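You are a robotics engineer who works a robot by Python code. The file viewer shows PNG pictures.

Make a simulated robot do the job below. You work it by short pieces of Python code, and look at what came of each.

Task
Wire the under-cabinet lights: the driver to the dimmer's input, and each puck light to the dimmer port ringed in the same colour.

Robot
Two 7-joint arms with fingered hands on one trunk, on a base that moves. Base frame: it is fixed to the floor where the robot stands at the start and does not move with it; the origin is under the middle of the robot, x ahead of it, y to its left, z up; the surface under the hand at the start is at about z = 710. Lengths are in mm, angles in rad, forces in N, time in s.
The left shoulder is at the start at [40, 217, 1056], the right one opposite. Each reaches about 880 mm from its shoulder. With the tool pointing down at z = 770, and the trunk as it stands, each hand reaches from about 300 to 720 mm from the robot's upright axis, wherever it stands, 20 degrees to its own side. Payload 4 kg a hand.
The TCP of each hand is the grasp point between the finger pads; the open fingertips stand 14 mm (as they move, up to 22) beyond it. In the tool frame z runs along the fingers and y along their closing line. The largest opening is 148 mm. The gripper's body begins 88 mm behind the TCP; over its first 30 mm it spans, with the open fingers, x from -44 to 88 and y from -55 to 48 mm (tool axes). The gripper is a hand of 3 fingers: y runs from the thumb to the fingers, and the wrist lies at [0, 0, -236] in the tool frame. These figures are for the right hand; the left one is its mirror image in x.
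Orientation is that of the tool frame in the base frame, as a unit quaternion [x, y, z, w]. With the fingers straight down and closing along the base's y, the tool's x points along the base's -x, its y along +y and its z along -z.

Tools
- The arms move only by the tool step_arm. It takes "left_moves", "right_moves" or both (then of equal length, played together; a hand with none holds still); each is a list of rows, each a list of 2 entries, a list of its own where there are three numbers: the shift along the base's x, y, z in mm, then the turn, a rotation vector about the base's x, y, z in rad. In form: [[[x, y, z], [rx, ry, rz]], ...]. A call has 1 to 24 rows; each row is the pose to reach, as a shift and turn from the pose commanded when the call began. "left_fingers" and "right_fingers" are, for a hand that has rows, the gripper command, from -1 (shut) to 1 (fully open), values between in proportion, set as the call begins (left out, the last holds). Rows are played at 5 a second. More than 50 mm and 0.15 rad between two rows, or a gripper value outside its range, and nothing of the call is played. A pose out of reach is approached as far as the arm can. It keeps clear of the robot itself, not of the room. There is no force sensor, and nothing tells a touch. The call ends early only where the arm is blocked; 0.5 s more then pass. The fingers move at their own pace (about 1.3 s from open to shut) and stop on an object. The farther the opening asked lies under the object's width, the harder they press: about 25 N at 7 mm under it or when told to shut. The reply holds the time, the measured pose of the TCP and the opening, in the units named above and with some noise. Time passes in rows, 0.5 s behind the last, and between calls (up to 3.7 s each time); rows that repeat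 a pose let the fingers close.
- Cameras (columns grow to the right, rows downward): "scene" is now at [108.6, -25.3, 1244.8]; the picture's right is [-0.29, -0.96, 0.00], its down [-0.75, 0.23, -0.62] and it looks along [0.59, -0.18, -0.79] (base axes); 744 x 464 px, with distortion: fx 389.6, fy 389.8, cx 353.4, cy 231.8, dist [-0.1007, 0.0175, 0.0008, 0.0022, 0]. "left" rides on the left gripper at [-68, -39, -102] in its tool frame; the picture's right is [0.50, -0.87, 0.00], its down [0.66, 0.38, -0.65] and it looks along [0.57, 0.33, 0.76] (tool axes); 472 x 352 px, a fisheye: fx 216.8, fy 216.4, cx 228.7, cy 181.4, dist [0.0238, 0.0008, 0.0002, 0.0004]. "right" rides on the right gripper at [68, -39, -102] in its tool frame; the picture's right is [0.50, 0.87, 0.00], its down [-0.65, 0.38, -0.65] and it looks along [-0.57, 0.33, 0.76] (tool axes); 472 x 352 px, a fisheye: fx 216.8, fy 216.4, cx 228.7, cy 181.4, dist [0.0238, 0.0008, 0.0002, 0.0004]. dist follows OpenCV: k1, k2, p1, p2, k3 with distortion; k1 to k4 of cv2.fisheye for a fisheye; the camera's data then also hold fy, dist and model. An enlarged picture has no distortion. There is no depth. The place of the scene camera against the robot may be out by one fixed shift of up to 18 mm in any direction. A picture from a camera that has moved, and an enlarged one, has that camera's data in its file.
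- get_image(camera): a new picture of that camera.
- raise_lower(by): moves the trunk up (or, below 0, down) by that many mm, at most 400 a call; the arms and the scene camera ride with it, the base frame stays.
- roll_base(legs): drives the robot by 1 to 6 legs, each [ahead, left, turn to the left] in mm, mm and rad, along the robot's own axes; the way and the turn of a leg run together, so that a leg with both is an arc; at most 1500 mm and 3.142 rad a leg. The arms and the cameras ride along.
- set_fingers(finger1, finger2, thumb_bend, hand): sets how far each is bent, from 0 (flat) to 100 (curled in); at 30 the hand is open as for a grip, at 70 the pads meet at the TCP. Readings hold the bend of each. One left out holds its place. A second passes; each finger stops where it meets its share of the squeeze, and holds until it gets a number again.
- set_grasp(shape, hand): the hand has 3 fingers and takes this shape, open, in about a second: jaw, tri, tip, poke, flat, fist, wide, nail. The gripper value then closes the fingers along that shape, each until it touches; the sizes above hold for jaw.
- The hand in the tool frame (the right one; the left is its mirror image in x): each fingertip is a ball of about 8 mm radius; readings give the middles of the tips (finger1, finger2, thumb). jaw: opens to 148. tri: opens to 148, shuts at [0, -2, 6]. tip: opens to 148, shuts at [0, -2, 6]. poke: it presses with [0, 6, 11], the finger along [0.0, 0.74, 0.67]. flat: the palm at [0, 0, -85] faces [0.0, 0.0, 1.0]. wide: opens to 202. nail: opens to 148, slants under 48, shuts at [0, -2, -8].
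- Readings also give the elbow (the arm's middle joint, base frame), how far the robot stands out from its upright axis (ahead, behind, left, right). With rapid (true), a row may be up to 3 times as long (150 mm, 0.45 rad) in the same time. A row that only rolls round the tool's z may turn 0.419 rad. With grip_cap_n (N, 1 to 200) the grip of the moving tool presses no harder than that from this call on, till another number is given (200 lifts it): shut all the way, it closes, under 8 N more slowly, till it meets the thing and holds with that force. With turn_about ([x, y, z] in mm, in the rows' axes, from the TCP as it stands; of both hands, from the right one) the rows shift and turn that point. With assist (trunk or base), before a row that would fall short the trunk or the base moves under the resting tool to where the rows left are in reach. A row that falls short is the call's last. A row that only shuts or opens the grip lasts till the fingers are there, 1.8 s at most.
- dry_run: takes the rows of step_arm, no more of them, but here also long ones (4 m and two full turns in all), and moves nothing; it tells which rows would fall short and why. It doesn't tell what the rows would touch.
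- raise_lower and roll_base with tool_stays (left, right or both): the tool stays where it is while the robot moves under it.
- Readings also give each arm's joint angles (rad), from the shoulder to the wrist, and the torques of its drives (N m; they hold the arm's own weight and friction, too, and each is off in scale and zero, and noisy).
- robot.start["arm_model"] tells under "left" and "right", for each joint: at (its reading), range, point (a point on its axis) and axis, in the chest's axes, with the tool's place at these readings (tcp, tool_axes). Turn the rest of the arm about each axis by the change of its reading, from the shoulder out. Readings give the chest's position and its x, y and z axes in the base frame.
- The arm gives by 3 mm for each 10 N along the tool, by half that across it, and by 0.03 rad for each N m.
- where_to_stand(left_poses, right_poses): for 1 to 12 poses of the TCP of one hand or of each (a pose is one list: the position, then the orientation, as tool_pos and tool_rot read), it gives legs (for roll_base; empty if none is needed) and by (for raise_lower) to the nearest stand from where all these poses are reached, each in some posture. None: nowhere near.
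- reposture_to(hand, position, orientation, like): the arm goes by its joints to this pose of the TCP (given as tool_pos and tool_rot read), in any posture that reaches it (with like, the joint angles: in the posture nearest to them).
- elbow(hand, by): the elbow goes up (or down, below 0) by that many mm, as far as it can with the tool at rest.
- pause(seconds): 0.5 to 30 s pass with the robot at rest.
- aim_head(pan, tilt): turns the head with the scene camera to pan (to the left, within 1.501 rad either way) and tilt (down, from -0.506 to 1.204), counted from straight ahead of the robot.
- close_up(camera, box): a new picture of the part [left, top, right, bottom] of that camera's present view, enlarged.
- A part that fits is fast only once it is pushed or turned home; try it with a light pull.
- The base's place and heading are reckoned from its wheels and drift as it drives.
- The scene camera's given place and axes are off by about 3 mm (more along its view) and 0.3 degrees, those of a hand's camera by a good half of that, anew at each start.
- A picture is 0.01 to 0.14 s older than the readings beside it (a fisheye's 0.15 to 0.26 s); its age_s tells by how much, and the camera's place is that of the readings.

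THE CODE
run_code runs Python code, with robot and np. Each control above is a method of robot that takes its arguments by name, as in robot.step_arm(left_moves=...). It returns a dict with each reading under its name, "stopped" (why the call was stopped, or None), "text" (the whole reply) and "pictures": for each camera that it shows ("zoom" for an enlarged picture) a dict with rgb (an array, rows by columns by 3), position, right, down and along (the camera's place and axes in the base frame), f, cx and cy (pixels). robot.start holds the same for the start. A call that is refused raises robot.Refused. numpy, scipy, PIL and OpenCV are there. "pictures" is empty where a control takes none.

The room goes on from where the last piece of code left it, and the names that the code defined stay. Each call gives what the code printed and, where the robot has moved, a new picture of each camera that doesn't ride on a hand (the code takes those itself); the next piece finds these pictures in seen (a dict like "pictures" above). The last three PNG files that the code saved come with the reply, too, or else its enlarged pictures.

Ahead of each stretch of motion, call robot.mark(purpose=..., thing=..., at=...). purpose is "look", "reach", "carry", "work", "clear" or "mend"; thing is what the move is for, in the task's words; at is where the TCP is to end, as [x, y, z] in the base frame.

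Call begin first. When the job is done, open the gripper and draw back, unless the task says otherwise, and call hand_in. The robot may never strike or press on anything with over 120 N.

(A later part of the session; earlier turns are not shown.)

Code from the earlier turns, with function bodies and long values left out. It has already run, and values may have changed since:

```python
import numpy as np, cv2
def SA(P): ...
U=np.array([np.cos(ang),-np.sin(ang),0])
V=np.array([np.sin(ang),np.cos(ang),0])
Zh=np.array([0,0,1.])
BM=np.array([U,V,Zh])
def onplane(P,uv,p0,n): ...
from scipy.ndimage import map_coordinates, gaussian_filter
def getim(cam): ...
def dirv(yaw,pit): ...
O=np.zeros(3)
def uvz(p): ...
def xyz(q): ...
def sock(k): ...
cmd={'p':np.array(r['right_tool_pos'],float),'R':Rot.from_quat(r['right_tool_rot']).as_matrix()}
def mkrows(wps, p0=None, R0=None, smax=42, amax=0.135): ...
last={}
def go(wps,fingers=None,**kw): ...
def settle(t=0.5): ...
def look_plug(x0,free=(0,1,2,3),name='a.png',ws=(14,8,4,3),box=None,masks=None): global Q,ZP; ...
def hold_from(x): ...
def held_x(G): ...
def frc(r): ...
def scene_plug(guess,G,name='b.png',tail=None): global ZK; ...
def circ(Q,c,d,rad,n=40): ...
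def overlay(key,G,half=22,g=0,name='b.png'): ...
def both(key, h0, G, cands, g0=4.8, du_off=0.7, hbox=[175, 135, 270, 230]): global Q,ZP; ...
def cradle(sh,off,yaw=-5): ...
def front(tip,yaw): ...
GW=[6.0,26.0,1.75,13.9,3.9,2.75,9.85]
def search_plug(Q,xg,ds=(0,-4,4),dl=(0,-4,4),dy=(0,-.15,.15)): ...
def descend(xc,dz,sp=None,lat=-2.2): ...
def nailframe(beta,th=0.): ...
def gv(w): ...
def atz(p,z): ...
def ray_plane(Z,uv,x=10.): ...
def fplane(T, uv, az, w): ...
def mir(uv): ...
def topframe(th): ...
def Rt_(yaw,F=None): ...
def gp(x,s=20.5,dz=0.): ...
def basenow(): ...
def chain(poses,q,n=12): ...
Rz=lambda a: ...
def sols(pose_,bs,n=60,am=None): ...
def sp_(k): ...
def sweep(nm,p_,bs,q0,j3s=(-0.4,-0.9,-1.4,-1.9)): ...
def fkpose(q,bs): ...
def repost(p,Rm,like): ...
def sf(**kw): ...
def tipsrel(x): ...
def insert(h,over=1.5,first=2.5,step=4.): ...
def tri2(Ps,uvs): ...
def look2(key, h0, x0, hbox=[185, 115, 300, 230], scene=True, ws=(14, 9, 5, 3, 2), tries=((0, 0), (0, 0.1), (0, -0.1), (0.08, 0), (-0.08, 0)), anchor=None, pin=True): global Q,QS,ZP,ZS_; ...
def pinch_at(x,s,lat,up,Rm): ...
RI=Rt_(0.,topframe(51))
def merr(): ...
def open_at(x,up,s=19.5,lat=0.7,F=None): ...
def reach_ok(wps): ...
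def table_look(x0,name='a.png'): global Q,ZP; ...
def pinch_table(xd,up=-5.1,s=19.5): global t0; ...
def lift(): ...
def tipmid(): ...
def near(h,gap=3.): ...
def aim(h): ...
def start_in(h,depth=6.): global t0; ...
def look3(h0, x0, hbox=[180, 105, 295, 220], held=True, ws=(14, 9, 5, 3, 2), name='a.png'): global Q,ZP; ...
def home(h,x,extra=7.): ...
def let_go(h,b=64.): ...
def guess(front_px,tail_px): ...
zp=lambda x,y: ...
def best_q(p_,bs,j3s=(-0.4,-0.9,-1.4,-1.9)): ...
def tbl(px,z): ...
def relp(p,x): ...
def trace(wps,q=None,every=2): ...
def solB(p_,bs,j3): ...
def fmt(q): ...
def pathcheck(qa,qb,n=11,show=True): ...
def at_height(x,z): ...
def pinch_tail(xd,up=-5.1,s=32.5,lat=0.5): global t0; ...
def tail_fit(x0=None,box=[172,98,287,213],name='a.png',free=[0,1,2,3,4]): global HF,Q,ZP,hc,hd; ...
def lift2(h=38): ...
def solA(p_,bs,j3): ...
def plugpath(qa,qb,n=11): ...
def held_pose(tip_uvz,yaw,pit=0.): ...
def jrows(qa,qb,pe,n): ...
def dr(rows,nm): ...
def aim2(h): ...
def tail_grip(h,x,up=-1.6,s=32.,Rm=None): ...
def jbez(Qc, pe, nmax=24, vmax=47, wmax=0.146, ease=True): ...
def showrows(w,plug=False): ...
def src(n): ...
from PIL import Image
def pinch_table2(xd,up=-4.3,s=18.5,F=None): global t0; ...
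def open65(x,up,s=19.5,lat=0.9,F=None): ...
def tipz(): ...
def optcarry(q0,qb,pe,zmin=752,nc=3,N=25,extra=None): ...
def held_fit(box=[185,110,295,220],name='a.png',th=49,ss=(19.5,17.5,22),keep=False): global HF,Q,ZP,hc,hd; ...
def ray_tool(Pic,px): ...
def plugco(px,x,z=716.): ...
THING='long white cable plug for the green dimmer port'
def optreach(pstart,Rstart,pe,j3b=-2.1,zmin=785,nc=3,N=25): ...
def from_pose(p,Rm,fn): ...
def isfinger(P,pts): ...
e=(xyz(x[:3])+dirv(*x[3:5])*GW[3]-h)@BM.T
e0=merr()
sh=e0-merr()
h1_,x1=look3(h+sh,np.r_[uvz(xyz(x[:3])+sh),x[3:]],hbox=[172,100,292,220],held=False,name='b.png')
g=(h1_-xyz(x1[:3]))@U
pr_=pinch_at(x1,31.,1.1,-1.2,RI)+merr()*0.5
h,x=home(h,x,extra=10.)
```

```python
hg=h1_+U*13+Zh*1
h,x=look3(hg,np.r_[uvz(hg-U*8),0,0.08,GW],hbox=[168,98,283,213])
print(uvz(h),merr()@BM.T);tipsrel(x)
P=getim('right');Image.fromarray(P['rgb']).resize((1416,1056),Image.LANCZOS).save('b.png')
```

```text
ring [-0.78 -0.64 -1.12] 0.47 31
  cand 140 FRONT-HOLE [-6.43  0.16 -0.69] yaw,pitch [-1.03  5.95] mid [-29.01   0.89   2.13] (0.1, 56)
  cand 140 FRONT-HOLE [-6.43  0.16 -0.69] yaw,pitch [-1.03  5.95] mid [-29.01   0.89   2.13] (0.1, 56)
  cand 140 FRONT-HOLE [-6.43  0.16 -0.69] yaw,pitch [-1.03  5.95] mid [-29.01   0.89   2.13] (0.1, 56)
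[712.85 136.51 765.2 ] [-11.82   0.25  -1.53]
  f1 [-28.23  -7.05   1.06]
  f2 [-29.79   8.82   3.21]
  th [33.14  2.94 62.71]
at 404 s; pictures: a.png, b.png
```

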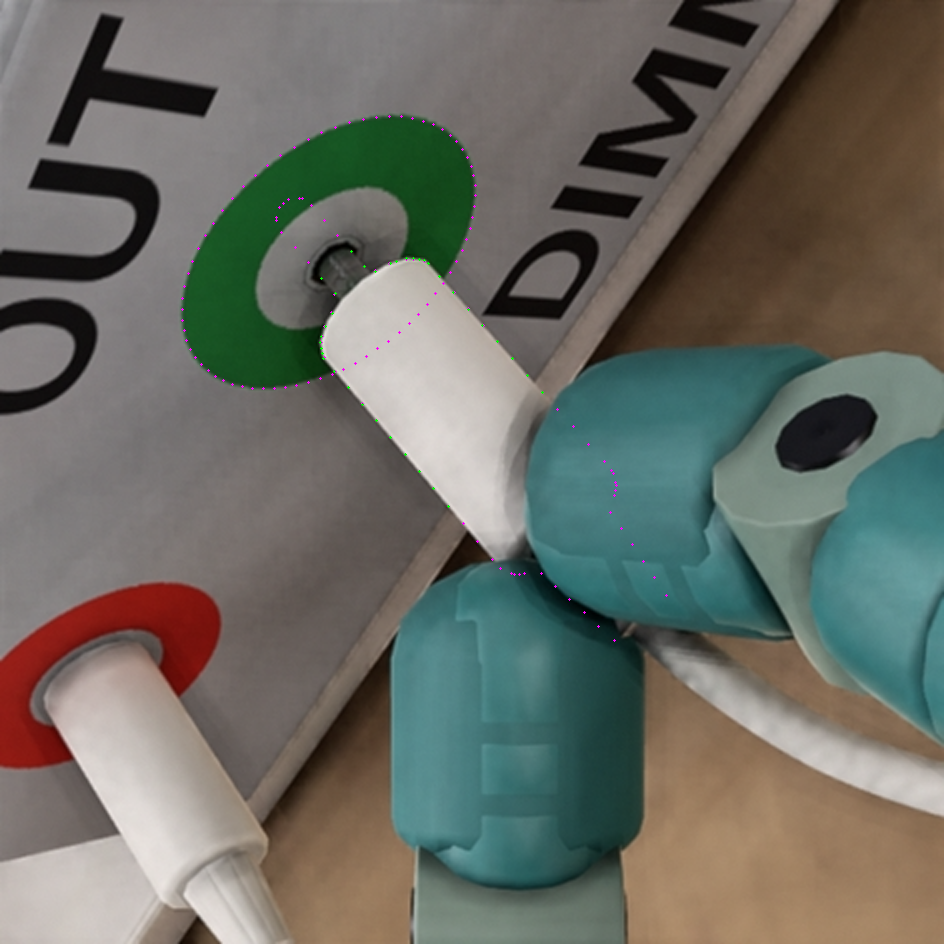

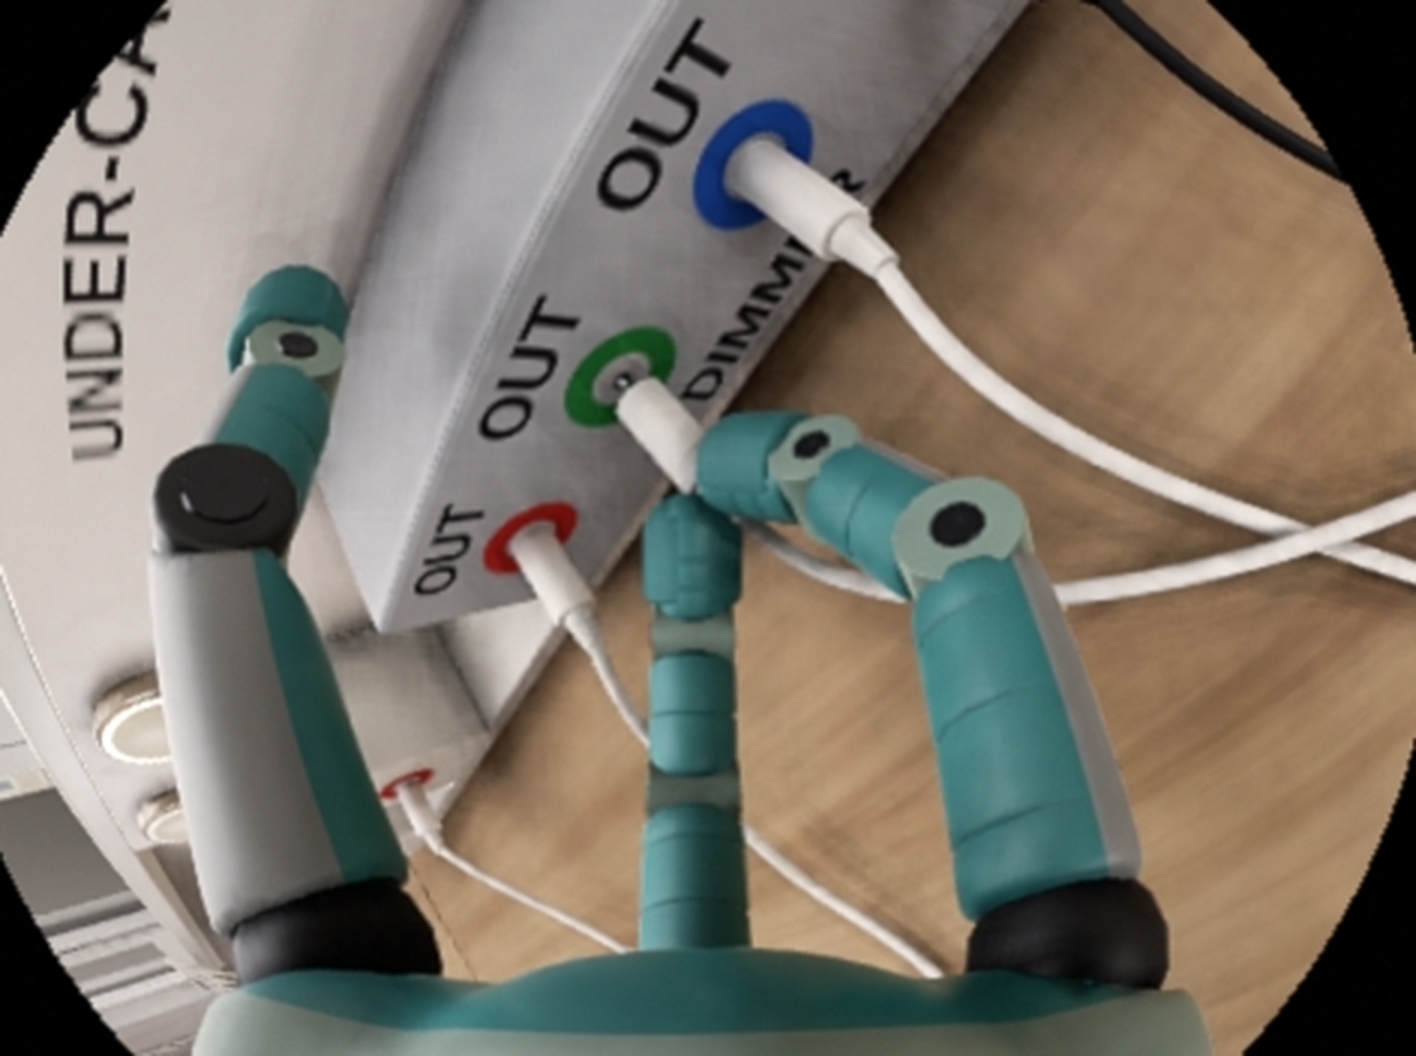

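```python
robot.mark(purpose='work',thing=THING,at=[float(v) for v in cmd['p']+Zh*3])
e0=merr()
r=go([(cmd['p']-U*4+Zh*3.0-V*0.5,cmd['R'],2.6)]);r=settle();print('F',frc(r))
hg=h+e0-merr()
h,x=look3(hg,np.r_[uvz(hg-U*4),0,0.03,GW],hbox=[168,98,283,213]);tipsrel(x)
```

```text
t 405.3 stopped None | tcp uvz [666.98 139.58 770.4 ] meas-cmd [-5.13  0.75 -2.13] rot err mrad [-3.03 15.68  4.19]
  bend [70.0, 70.0, 32.0] w 71.3 tips [[9.2, 4.1, 5.9], [-6.9, 3.3, 4.3], [0.2, -83.0, 5.9]]
  q [1.672, 0.667, -2.166, 1.934, 0.983, -1.546, -0.656] tq [30.8, 0.94, 6.39, -4.47, -1.88, -2.41, 0.17] elbow [ 471.01 -101.42 1069.  ] chest z 1052.6
t 405.8 stopped None | tcp uvz [667.05 139.39 770.5 ] meas-cmd [-5.05  0.56 -2.03] rot err mrad [-2.31 11.98  3.94]
  bend [70.0, 70.0, 32.0] w 71.2 tips [[9.2, 4.1, 5.9], [-6.9, 3.3, 4.3], [0.2, -83.0, 5.9]]
  q [1.672, 0.668, -2.166, 1.934, 0.979, -1.546, -0.656] tq [30.67, 1.5, 6.73, -4.93, -1.79, -2.29, 0.21] elbow [ 471.5  -104.24 1067.3 ] chest z 1052.6
F [ 7.96 -2.78  4.55]
ring [1.1  0.36 0.07] 0.34 47
  cand 138 FRONT-HOLE [-4.09  0.08 -0.06] yaw,pitch [-0.16  1.29] mid [-29.33   0.96   1.39] (0.07, 51)
  cand 138 FRONT-HOLE [-4.09  0.08 -0.06] yaw,pitch [-0.16  1.29] mid [-29.33   0.96   1.39] (0.07, 51)
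  cand 138 FRONT-HOLE [-4.09  0.08 -0.06] yaw,pitch [-0.16  1.29] mid [-29.33   0.96   1.39] (0.07, 51)
  f1 [-28.96  -7.09   0.57]
  f2 [-29.71   9.01   2.21]
  th [27.33  2.07 67.01]
at 406 s; pictures: scene, a.png
```

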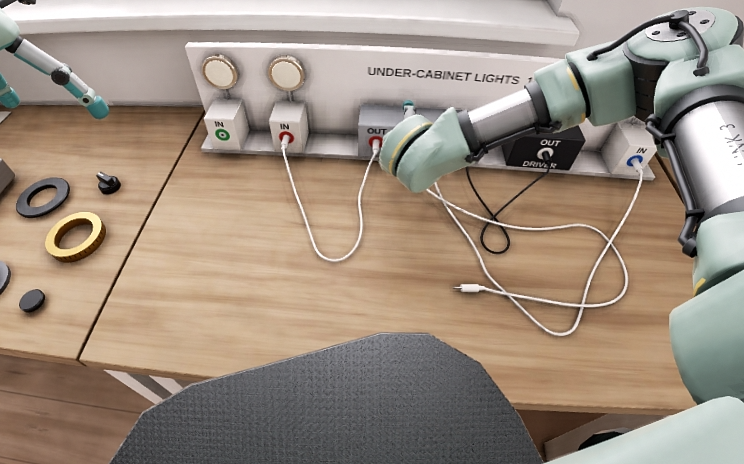

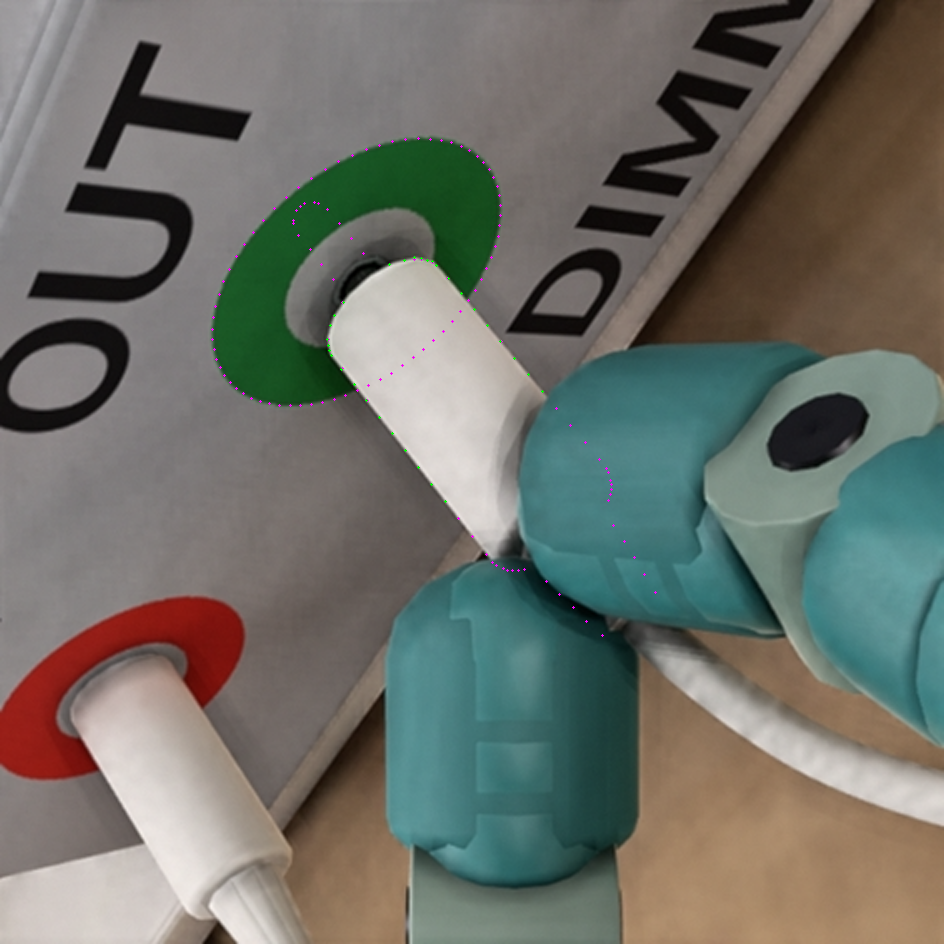

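```python
e0=merr()
r=go([(cmd['p']+U*7+Zh*0.9,cmd['R'],2.5)]);r=settle();print('F',frc(r))
hg=h+e0-merr()
h,x=look3(hg,np.r_[uvz(hg-U*0.5),0,0.01,GW],hbox=[172,102,287,217]);tipsrel(x)
```

```text
t 406.7 stopped None | tcp uvz [670.93 139.12 770.3 ] meas-cmd [-8.17  0.28 -3.13] rot err mrad [-3.03 18.89  2.94]
  bend [70.0, 70.0, 32.0] w 71.2 tips [[8.7, 3.1, 6.9], [-6.6, 4.4, 4.0], [0.2, -83.0, 5.9]]
  q [1.674, 0.667, -2.164, 1.915, 0.981, -1.525, -0.679] tq [33.1, 0.59, 6.97, -6.21, -2.23, -2.6, 0.16] elbow [ 472.72 -101.92 1066.  ] chest z 1052.6
t 407.2 stopped None | tcp uvz [671.17 139.32 770.5 ] meas-cmd [-7.93  0.49 -2.93] rot err mrad [-6.02 17.71  2.76]
  bend [69.0, 70.0, 32.0] w 71.3 tips [[8.8, 3.0, 6.3], [-6.6, 4.4, 4.0], [0.2, -83.0, 5.9]]
  q [1.674, 0.667, -2.162, 1.913, 0.984, -1.524, -0.681] tq [32.61, 1.04, 6.26, -6.63, -2.24, -2.69, 0.16] elbow [ 470.01  -99.99 1067.4 ] chest z 1052.6
F [12.21 -2.92  4.03]
ring [ 0.02  0.15 -1.03] 0.38 36
  cand 141 FRONT-HOLE [0.1  0.06 0.09] yaw,pitch [0.12 0.76] mid [-29.37   0.96   1.97] (0.07, 52)
  cand 141 FRONT-HOLE [0.1  0.06 0.09] yaw,pitch [0.12 0.76] mid [-29.37   0.96   1.97] (0.07, 52)
  cand 141 FRONT-HOLE [0.1  0.06 0.09] yaw,pitch [0.12 0.76] mid [-29.37   0.96   1.96] (0.07, 52)
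  f1 [-28.06  -6.74   1.77]
  f2 [-30.69   8.67   2.16]
  th [26.65  1.74 68.14]
at 407 s; pictures: scene, a.png
```

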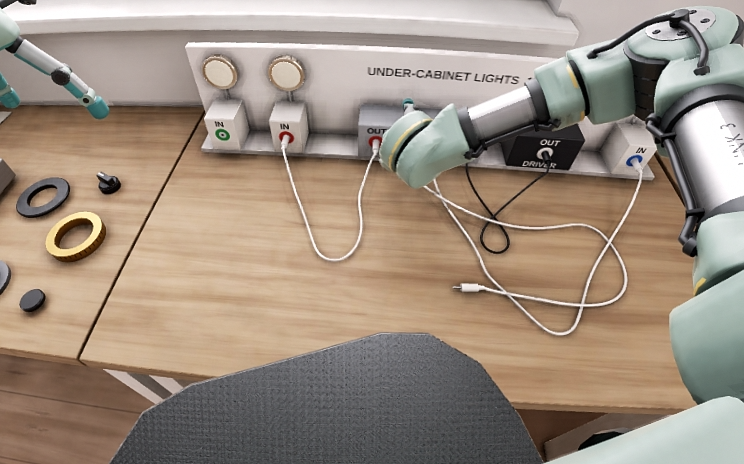

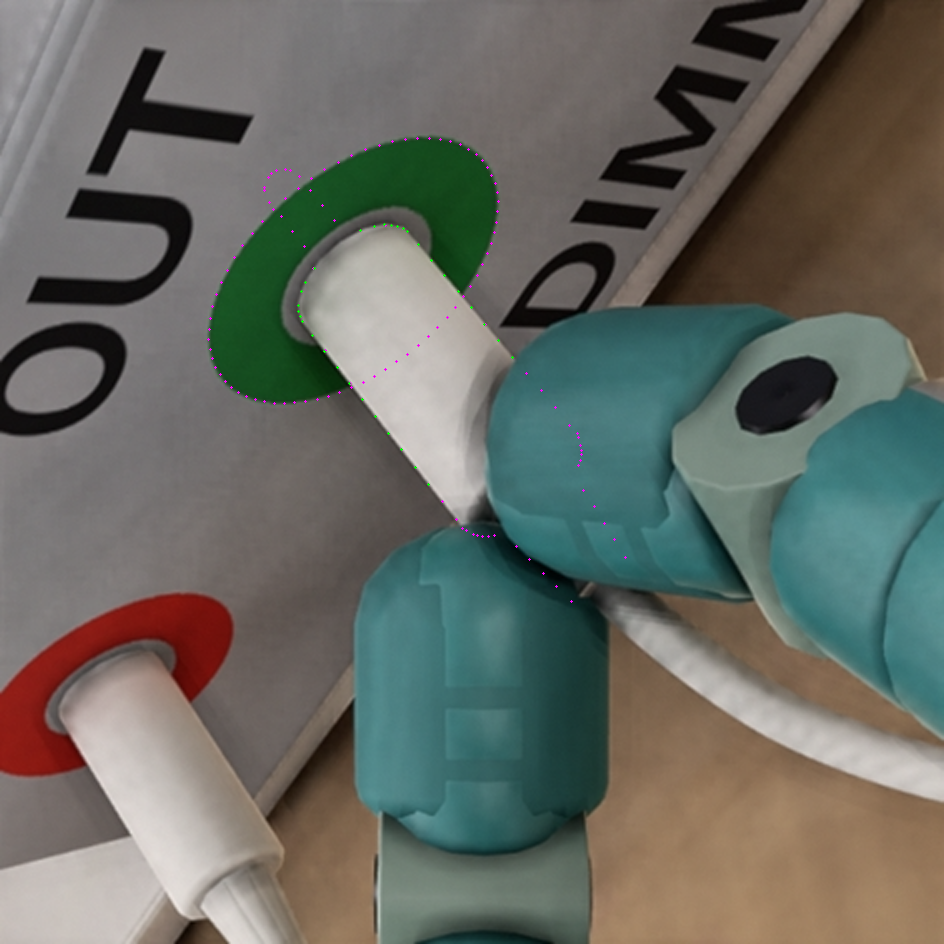

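```python
h,x=let_go(h,b=65.)
Sa=SA(getim('scene'))
xB2=scene_plug(guess((461,288),(482,288)),GW,name='c.png')
hg_=sock('pg')+np.array([-2.5,-1.6,-1.8])@BM
pfin=pinch_at(np.r_[uvz(hg_+U*10),0,0],28,1.1,-1.5,RI)
bs=basenow();print(bs)
for dv in (0,40,60,80,100,120):
    b2=np.array(bs,float).copy();b2[0]+=V[0]*dv;b2[1]+=V[1]*dv
    print(dv,solA((pfin,RI),b2,-1.7),solA((pfin,RI),b2,-2.0))
print(last['text'])
Z=robot.close_up(camera='scene',box=[470,200,650,345])['pictures']['zoom'];Image.fromarray(Z['rgb']).save('b.png')
```

```text
t 408.3 stopped None | tcp uvz [680.05 139.75 774.3 ] meas-cmd [0.95 0.92 0.87] rot err mrad [ 0.26  1.52 -0.34]
  bend [65.0, 65.0, 32.0] w 77.8 tips [[15.6, 8.3, 5.3], [-15.9, 9.8, 4.9], [0.2, -83.0, 5.9]]
  q [1.674, 0.668, -2.162, 1.901, 0.965, -1.52, -0.684] tq [25.34, -0.76, 5.57, 0.22, -0.41, -0.5, 0.12] elbow [ 472.53 -103.07 1066.4 ] chest z 1051.2
ring [-0.53  1.25  2.1 ] 0.07 56
  cand 145 FRONT-HOLE [-0.14 -0.13  0.43] yaw,pitch [-0.81  1.6 ] mid [-23.21   1.19  -0.53] (0.23, 77)
  cand 145 FRONT-HOLE [-0.14 -0.13  0.43] yaw,pitch [-0.81  1.6 ] mid [-23.21   1.19  -0.53] (0.23, 77)
  cand 145 FRONT-HOLE [-0.14 -0.13  0.43] yaw,pitch [-0.81  1.6 ] mid [-23.21   1.19  -0.53] (0.23, 77)
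scene plug [420.4   46.63 720.2    1.64] (0.28, 87)
[63.3, 155.2, -0.004, 1051.2]
0 None None
40 [ 1.36 -0.22 -1.7   0.68  1.01 -1.45 -1.16] [ 1.46 -0.24 -2.    0.68  1.24 -1.35 -1.1 ]
60 [ 1.37 -0.13 -1.7   0.85  1.02 -1.53 -1.08] [ 1.48 -0.16 -2.    0.85  1.23 -1.4  -1.  ]
80 [ 1.37 -0.05 -1.7   0.98  1.03 -1.59 -1.03] [ 1.5  -0.09 -2.    0.98  1.22 -1.44 -0.94]
100 [ 1.37  0.02 -1.7   1.09  1.04 -1.63 -0.98] [ 1.52 -0.02 -2.    1.09  1.21 -1.48 -0.88]
120 [ 1.37  0.09 -1.7   1.19  1.04 -1.67 -0.95] [ 1.53  0.04 -2.    1.19  1.19 -1.51 -0.84]
t: 408.3
left_tool_pos: [619.7, 394.8, 991.0]
left_tool_rot: [0.001, 1.0, 0.0, -0.001]
left_gripper_width: 147.9
left_shape: jaw
left_bend: [30.0, 30.0, 30.0]
left_fingertips: [[-70.9, 41.3, 6.0], [71.1, 40.8, 5.6], [-0.1, -81.6, 5.7]]
left_joint angles: [2.016, 0.604, -1.78, 1.33, -1.951, 2.103, -1.58]
left_joint torques: [20.42, -1.4, 4.87, 0.71, -0.13, -0.09, -0.26]
left_elbow: [391.8, 553.0, 1183.3]
right_tool_pos: [681.8, -121.7, 774.3]
right_tool_rot: [-0.506, 0.748, -0.356, 0.241]
right_gripper_width: 77.8
right_shape: fingers
right_bend: [65.0, 65.0, 32.0]
right_fingertips: [[15.6, 8.3, 5.3], [-15.9, 9.8, 4.9], [0.2, -83.0, 5.9]]
right_joint angles: [1.674, 0.668, -2.162, 1.901, 0.965, -1.52, -0.684]
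right_joint torques: [25.34, -0.76, 5.57, 0.22, -0.41, -0.5, 0.12]
right_elbow: [398.9, -270.0, 1066.4]
trunk travel left (down, up): [-221.0, 285.0]
robot x, y, heading: [56.8, 156.7, -0.004]
stands out: [689.0, 276.0, 474.0, 501.0]
chest position: [63.3, 155.2, 1051.2]
chest axes: [[1.0, -0.0045, -0.0048], [0.0045, 1.0, 0.0], [0.0048, 0.0, 1.0]]
head pan, tilt: [-0.295, 0.901]
at 408 s; pictures: scene, a.png, c.png, b.png
```

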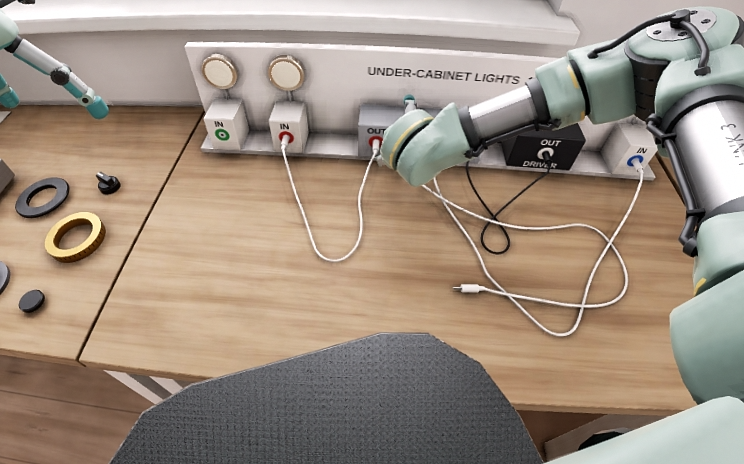

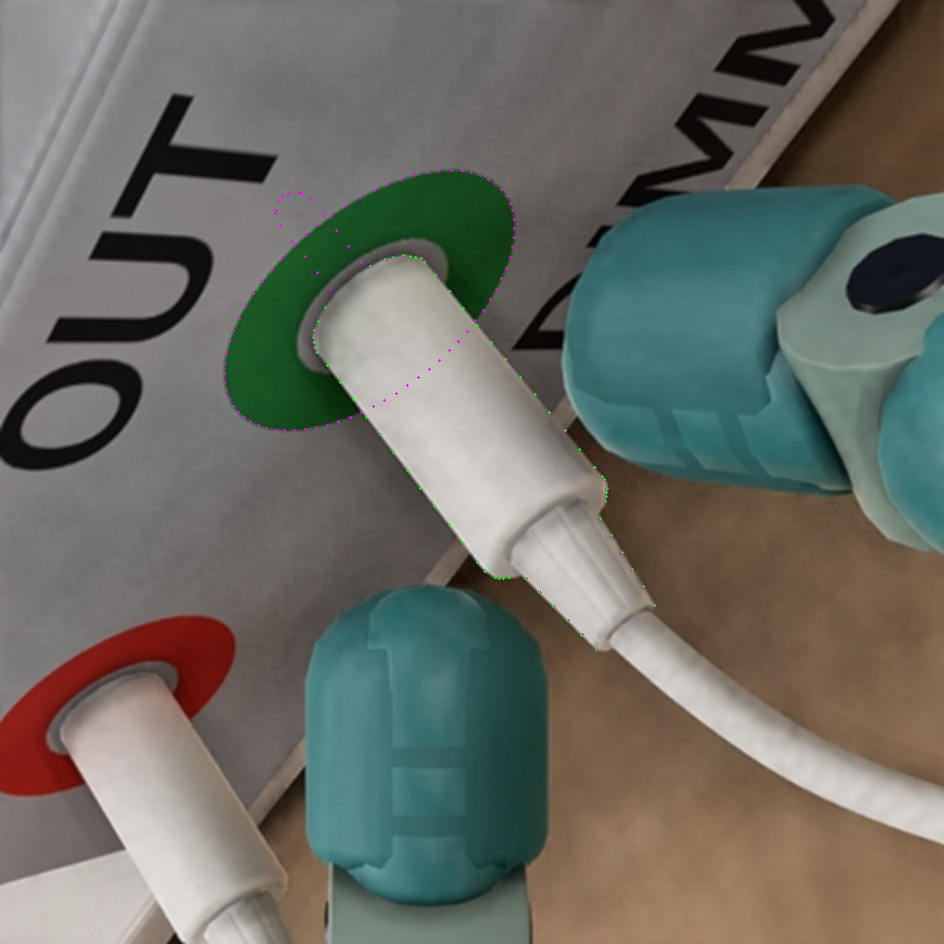

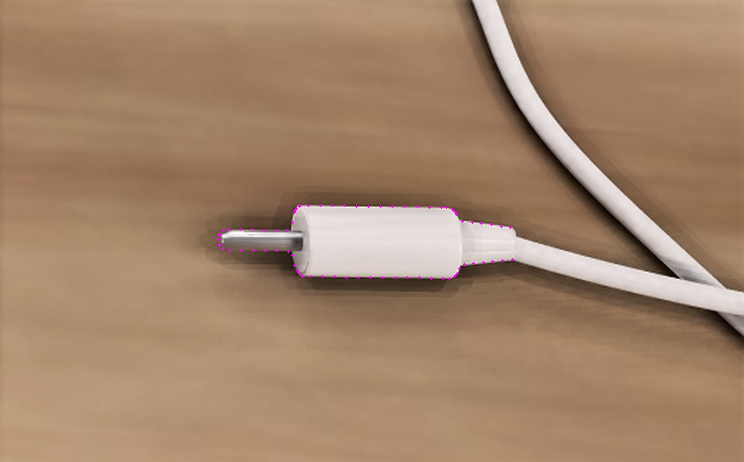

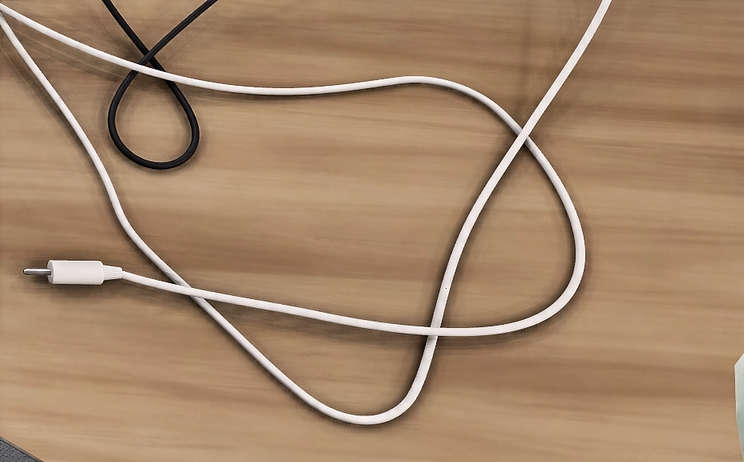

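```python
def tr(pts,zs=None):
    return np.array([uvz(onplane(Sa,np.array(p,float),np.array([0,0,716. if zs is None else zs[i]]),Zh)) for i,p in enumerate(pts)])
def L(P): return np.linalg.norm(np.diff(P,axis=0),axis=1).sum()
Qz=SA(Z)
def trz(pts): return np.array([uvz(onplane(Qz,np.array(p,float),np.array([0,0,716.]),Zh)) for p in pts])
Bp=trz([(2,8),(80,48),(150,72),(220,88),(300,92),(360,86),(420,79),(480,98),(525,138),(560,185),(580,240),(572,290),(540,317),(480,332),(430,331),(330,318),(250,304),(190,292),(122,273)])
Cp=trz([(606,3),(570,65),(525,135),(480,203),(450,265),(432,335),(415,395),(385,418),(345,416),(290,385),(240,340),(190,292),(125,222),(95,155),(55,90),(2,22)])
Bp=np.vstack([[668,138.5,765],[625,125,740],Bp]);Cp=np.vstack([[668,-313,765],[640,-313,745],Cp,[625,80,740],[668,83.6,765]])
print(L(Bp),L(Cp));print(Bp.round().tolist());print(Cp.round().tolist())
for H in ([500,-100,716],[500,-50,716],[500,0,716],[520,50,716],[540,100,716]):
    H=np.array(H);print(H,'B needs',round(np.linalg.norm(H-[650,138,755])+np.linalg.norm(H-[650,498,755])+40),'C needs',round(np.linalg.norm(H-[650,-313,755])+np.linalg.norm(H-[650,83,755])+40))
```

```text
783.609400592421 819.8148508245008
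[[668.0, 138.0, 765.0], [625.0, 125.0, 740.0], [607.0, 58.0, 716.0], [579.0, 14.0, 716.0], [563.0, -25.0, 716.0], [554.0, -64.0, 716.0], [555.0, -110.0, 716.0], [563.0, -146.0, 716.0], [571.0, -182.0, 716.0], [560.0, -213.0, 716.0], [532.0, -229.0, 716.0], [501.0, -237.0, 716.0], [466.0, -235.0, 716.0], [435.0, -220.0, 716.0], [417.0, -198.0, 716.0], [406.0, -165.0, 716.0], [405.0, -141.0, 716.0], [408.0, -92.0, 716.0], [413.0, -54.0, 716.0], [417.0, -25.0, 716.0], [425.0, 9.0, 716.0]]
[[668.0, -313.0, 765.0], [640.0, -313.0, 745.0], [643.0, -314.0, 716.0], [590.0, -274.0, 716.0], [534.0, -229.0, 716.0], [485.0, -190.0, 716.0], [444.0, -162.0, 716.0], [403.0, -141.0, 716.0], [369.0, -123.0, 716.0], [356.0, -106.0, 716.0], [356.0, -87.0, 716.0], [370.0, -65.0, 716.0], [392.0, -45.0, 716.0], [417.0, -25.0, 716.0], [457.0, 3.0, 716.0], [500.0, 14.0, 716.0], [545.0, 32.0, 716.0], [596.0, 59.0, 716.0], [625.0, 80.0, 740.0], [668.0, 84.0, 765.0]]
[ 500 -100  716] B needs 942 C needs 543
[500 -50 716] B needs 853 C needs 550
[500   0 716] B needs 769 C needs 565
[520  50 716] B needs 670 C needs 567
[540 100 716] B needs 577 C needs 587
at 408 s; pictures: none, as the robot has not moved
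```

```python
F47=topframe(47);THING='long white cable plug for the green puck light'
xg=np.r_[xB2[0]+2.8,xB2[1]-1.8,718.9,xB2[3],0,GW]
ph,Rg=open65(xg,10.5,s=18.,F=F47)
p1=cmd['p']+Zh*8-U*2;p2=cmd['p']+Zh*22-U*8
Qc=optreach(p2,cmd['R'],(ph,Rg),zmin=780)
w=[(p1,cmd['R']),(p2,cmd['R'])]+from_pose(p2,cmd['R'],lambda:jbez(Qc,(ph,Rg)))
print(len(w));showrows(w)
t=robot.dry_run(right_moves=mkrows(w,amax=.149))['text'].split('\n')[0];print(t);assert 'every row' in t
tp=np.array(last['right_fingertips'])
assert min(uvz(p+Rm@k)[2] for p,Rm,*_ in w for k in tp)>727
robot.mark(purpose='reach',thing=THING,at=[float(v) for v in ph])
r=go(w,amax=.149);r=sf(thumb_bend=38)
xd=table_look(xg);print(tipz())
```

```text
[ 1.71  0.67 -2.16  1.94  1.02 -1.55 -0.68] 8.917755916958869e-26 [ 1.53  1.51 -2.1   2.12 -1.17  0.63 -1.39]
17
   [[676, 123, 772], [675, 155, 771], [734, 139, 842]] 
   [[670, 123, 786], [669, 155, 785], [728, 139, 856]] 
   [[665, 122, 786], [662, 154, 786], [722, 139, 857]] 
   [[650, 119, 787], [644, 150, 787], [705, 141, 858]] 
   [[633, 115, 786], [624, 145, 787], [685, 141, 858]] 
   [[617, 110, 783], [604, 138, 785], [664, 140, 858]] 
   [[604, 105, 781], [587, 132, 783], [645, 137, 857]] 
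   [[590, 100, 780], [570, 124, 783], [624, 135, 859]] 
   [[575, 95, 782], [552, 116, 785], [602, 131, 863]] 
   [[558, 90, 786], [532, 107, 788], [577, 128, 868]] 
   [[537, 83, 789], [509, 97, 790], [549, 123, 871]] 
   [[516, 75, 788], [486, 85, 789], [520, 119, 870]] 
   [[494, 65, 783], [463, 71, 782], [491, 113, 862]] 
   [[474, 54, 771], [443, 57, 770], [465, 106, 847]] 
   [[456, 41, 754], [425, 41, 752], [442, 98, 825]] 
   [[444, 32, 738], [413, 29, 737], [426, 92, 806]] 
   [[439, 28, 730], [408, 24, 729], [419, 89, 796]] 
every row is in reach
t 412.9 stopped None | tcp uvz [422.49  27.59 740.5 ] meas-cmd [-0.94 -0.98  0.71] rot err mrad [ 3.19 -1.64 -0.66]
  bend [65.0, 65.0, 32.0] w 77.3 tips [[15.2, 8.7, 5.8], [-14.3, 8.9, 5.4], [0.2, -83.0, 5.9]]
  q [2.025, 1.517, -2.581, 2.147, -1.154, 0.621, -1.382] tq [9.42, -4.29, 5.61, 1.64, 0.19, -0.22, 0.19] elbow [ 288.75 -342.75 1037.  ] chest z 1043.2
t 413.8 stopped None | tcp uvz [422.39  27.55 740.6 ] meas-cmd [-1.04 -1.02  0.81] rot err mrad [ 3.19 -1.64 -0.66]
  bend [65.0, 65.0, 40.0] w 63.2 tips [[15.2, 8.7, 5.8], [-14.3, 8.9, 5.4], [0.1, -67.2, 6.2]]
  q [2.025, 1.517, -2.58, 2.147, -1.154, 0.621, -1.384] tq [10.39, -3.26, 5.57, 1.4, 0.2, 0.11, 0.12] elbow [ 288.75 -342.75 1037.  ] chest z 1043.2
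plug [424.59  43.75 719.12   1.64] change [ 1.39 -1.09  0.22 -0.  ] 0.24 69
  f1 [-16.7  -13.05  10.35]
  f2 [-17.24  16.45  10.48]
  th [35.3   2.25 65.59]
[730.3, 730.4]
at 414 s; pictures: scene, a.png
```

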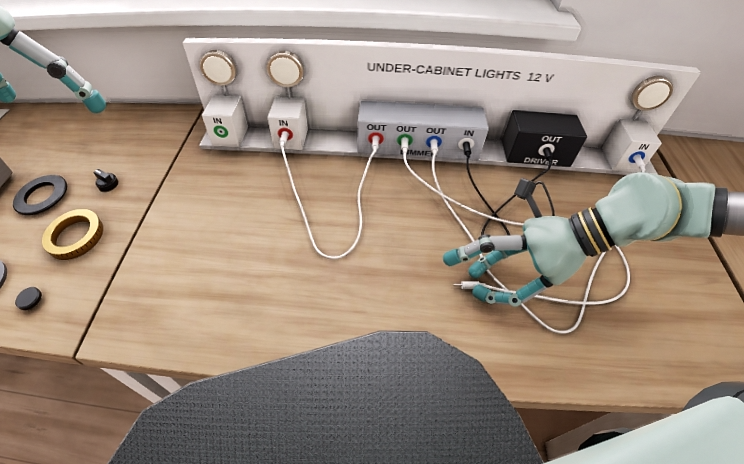

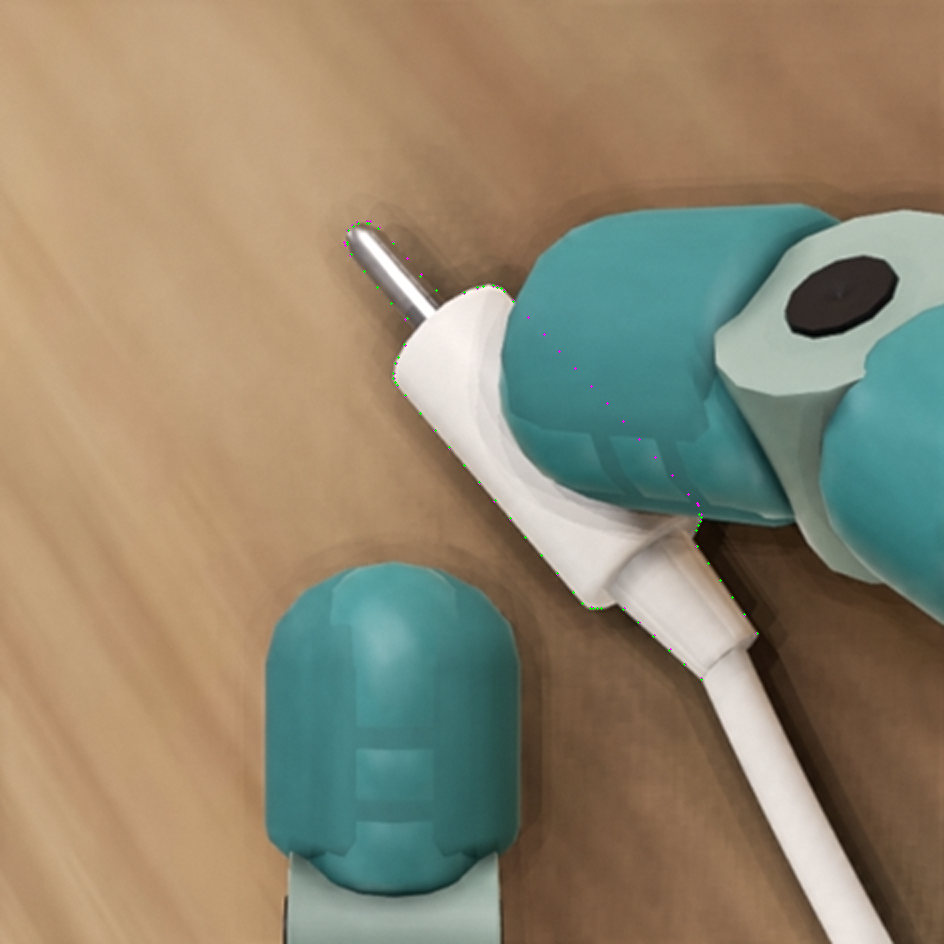

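```python
t0=np.array(last['right_joint torques']);e_h=merr()
p2,R2=open65(xd,0,s=18.3,lat=1.0,F=F47);p2[2]=cmd['p'][2]-11.9
print((p2-cmd['p'])@BM.T)
r=go([(p2,R2,4.0)]);r=settle();print('F',frc(r),tipz())
x=xd.copy();x[:3]=uvz(xyz(xd[:3])+e_h-merr())
x=look_plug(x,ws=(14,8,4,2));tipsrel(x)
```

```text
[  1.25  -1.39 -11.9 ]
t 415.0 stopped None | tcp uvz [424.72  26.86 730.1 ] meas-cmd [ 0.04 -0.31  2.21] rot err mrad [ 3.19 -1.64  3.25]
  bend [65.0, 65.0, 40.0] w 63.2 tips [[15.2, 8.7, 5.8], [-14.3, 8.9, 5.4], [0.1, -67.2, 6.2]]
  q [1.981, 1.496, -2.574, 2.126, -1.101, 0.588, -1.431] tq [9.95, -4.06, 5.29, 0.92, 0.31, -0.18, 0.16] elbow [ 294.79 -339.79 1037.  ] chest z 1041.8
t 415.5 stopped None | tcp uvz [424.79  26.68 729.9 ] meas-cmd [ 0.11 -0.5   2.01] rot err mrad [ 3.19 -1.64  3.25]
  bend [65.0, 65.0, 40.0] w 63.2 tips [[15.2, 8.7, 5.8], [-14.3, 8.9, 5.4], [0.1, -67.2, 6.2]]
  q [1.981, 1.496, -2.574, 2.126, -1.101, 0.586, -1.431] tq [10.73, -3.53, 5.4, 1.03, 0.16, -0.01, 0.19] elbow [ 294.79 -339.79 1037.  ] chest z 1041.8
F [ 0.63  0.58 -0.93] [719.6, 719.7]
plug [423.84  43.61 717.78   1.63   0.  ] [0.41, 82] rel [18.97  0.07  1.11]
  f1 [-18.01 -15.12  -0.21]
  f2 [-18.7   14.38  -0.08]
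  th [33.91  0.44 55.03]
at 416 s; pictures: scene, a.png
```

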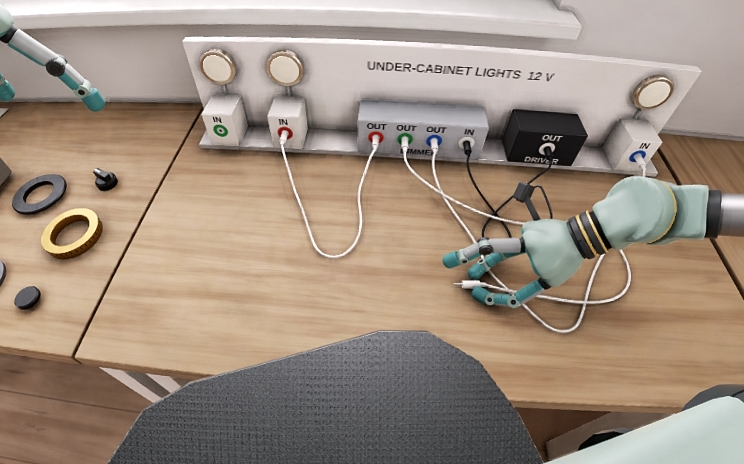

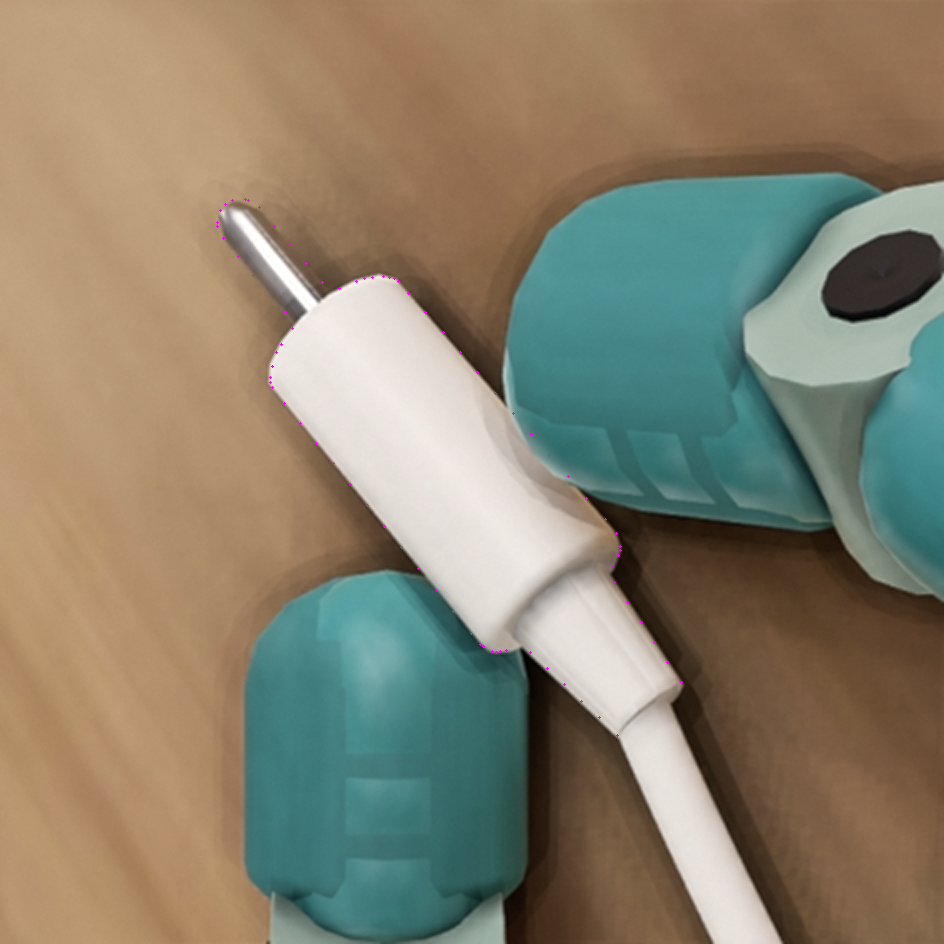

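```python
l=np.cross(Zh,dirv(x[3],0))
r=go([(cmd['p']-Zh*1.4+l*1.1,cmd['R'])]);print('F',frc(r),tipz())
r=sf(finger1=72,finger2=72);r=settle();print('F',frc(r),tipz())
hc,hd=hold_from(x);YAWP=-0.05
held_fit.__defaults__=([185,110,295,220],'a.png',48,(18,16,20),False)
x=held_fit();print(x[:5]);tipsrel(x)
```

```text
t 416.4 stopped None | tcp uvz [423.6   26.96 729.  ] meas-cmd [ 0.02 -0.16  2.51] rot err mrad [ 2.99 -4.38  4.56]
  bend [65.0, 66.0, 40.0] w 61.8 tips [[15.2, 6.7, 6.5], [-14.0, 7.6, 5.9], [0.1, -67.2, 6.2]]
  q [1.977, 1.497, -2.574, 2.126, -1.1, 0.585, -1.436] tq [9.12, -2.98, 4.21, 1.27, 0.02, 0.21, 0.2] elbow [ 294.79 -339.79 1037.  ] chest z 1041.8
F [-0.37  1.52 -4.23] [719.7, 719.4]
t 417.3 stopped None | tcp uvz [422.99  26.6  727.3 ] meas-cmd [-0.59 -0.51  0.81] rot err mrad [ 3.19 -1.64  3.25]
  bend [68.0, 66.0, 40.0] w 58.0 tips [[8.5, 3.7, 6.5], [-13.5, 4.3, 7.9], [0.1, -67.2, 6.2]]
  q [1.976, 1.496, -2.574, 2.126, -1.098, 0.581, -1.436] tq [8.47, -4.02, 4.5, 1.37, 0.15, 0.26, 0.12] elbow [ 294.79 -339.79 1037.  ] chest z 1041.8
t 417.8 stopped None | tcp uvz [422.9   26.57 727.3 ] meas-cmd [-0.68 -0.55  0.81] rot err mrad [ 3.19 -1.64  3.25]
  bend [68.0, 66.0, 40.0] w 58.0 tips [[8.5, 3.7, 6.5], [-13.5, 4.3, 7.9], [0.1, -67.2, 6.2]]
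  q [1.976, 1.496, -2.574, 2.126, -1.098, 0.581, -1.436] tq [8.98, -3.54, 4.71, 1.95, 0.13, 0.19, 0.19] elbow [ 294.79 -339.79 1037.  ] chest z 1041.8
F [-0.54  3.6  -4.35] [720.2, 718.8]
  cand 111 mid [-17.06   2.8    0.11] dir [ 1.   -0.01 -0.02] tip [  0.64 -15.85  30.93] (0.25, 61)
  cand 105 mid [-17.08   2.78   0.13] dir [ 1.   -0.01 -0.01] tip [  0.63 -15.85  30.94] (0.28, 61)
  cand 105 mid [-17.06   2.81   0.09] dir [ 1.   -0.01 -0.02] tip [  0.63 -15.83  30.93] (0.28, 61)
[422.78  46.65 717.69   1.63  -0.05]
  f1 [-17.29  -8.21   0.8 ]
  f2 [-16.84  13.8   -0.58]
  th [28.07  0.72 55.2 ]
at 418 s; pictures: scene, a.png
```

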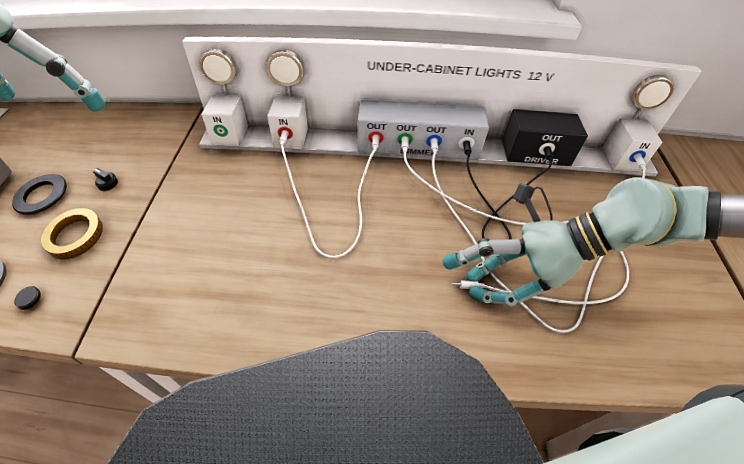

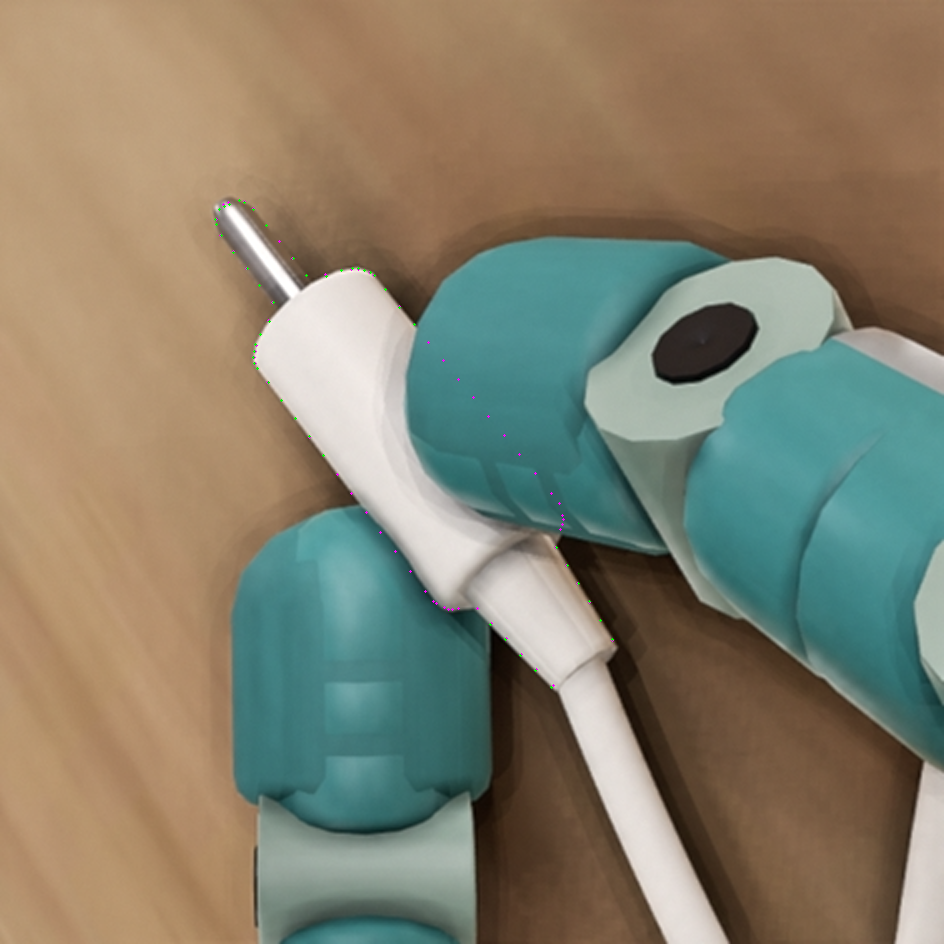

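```python
hole=sock('pg')+np.array([-2.5,-1.6,-1.8])@BM
robot.mark(purpose='carry',thing=THING,at=[float(v) for v in hole-U*45])
p0=cmd['p'].copy();YAWP=0.
r=go([(p0+Zh*3,cmd['R']),(p0+Zh*10,cmd['R']),(p0+Zh*24,cmd['R'])]);r=settle()
x=held_fit();print(x[:5],hc,hd);tipsrel(x)
Sa=SA(getim('scene'))
for nm,px in (('knob',(105,180)),('gold ring',(100,232)),('dark ring',(65,185))): print(nm,uvz(onplane(Sa,np.array(px,float),np.array([0,0,720.]),Zh)))
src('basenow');print(O,U,V)
```

```text
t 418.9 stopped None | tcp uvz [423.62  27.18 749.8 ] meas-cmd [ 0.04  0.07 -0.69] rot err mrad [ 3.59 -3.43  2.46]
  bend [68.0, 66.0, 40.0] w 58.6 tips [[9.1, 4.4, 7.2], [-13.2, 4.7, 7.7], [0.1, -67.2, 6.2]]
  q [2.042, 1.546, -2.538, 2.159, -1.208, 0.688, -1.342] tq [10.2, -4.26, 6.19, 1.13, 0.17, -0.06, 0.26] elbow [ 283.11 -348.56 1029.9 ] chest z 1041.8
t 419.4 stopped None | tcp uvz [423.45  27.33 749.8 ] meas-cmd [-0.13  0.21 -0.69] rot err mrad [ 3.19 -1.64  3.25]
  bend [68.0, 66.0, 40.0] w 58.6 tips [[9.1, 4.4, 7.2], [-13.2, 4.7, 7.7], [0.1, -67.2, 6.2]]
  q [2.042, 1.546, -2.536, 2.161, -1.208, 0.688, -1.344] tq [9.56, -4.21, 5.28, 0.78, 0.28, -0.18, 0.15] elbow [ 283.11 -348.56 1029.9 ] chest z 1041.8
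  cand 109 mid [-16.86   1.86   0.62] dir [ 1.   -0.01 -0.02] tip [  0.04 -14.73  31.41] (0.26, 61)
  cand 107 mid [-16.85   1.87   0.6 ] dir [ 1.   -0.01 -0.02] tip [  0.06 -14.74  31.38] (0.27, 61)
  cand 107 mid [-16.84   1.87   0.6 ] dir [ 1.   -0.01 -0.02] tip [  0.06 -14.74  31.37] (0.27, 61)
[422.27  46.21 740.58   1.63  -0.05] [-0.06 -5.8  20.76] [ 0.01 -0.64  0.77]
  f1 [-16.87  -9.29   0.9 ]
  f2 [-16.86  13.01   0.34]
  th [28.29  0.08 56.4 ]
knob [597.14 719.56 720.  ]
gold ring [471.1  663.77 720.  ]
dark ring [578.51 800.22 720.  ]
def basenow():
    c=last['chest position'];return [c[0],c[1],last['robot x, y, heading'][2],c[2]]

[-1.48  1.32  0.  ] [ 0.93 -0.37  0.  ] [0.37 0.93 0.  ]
at 419 s; pictures: scene, a.png
```

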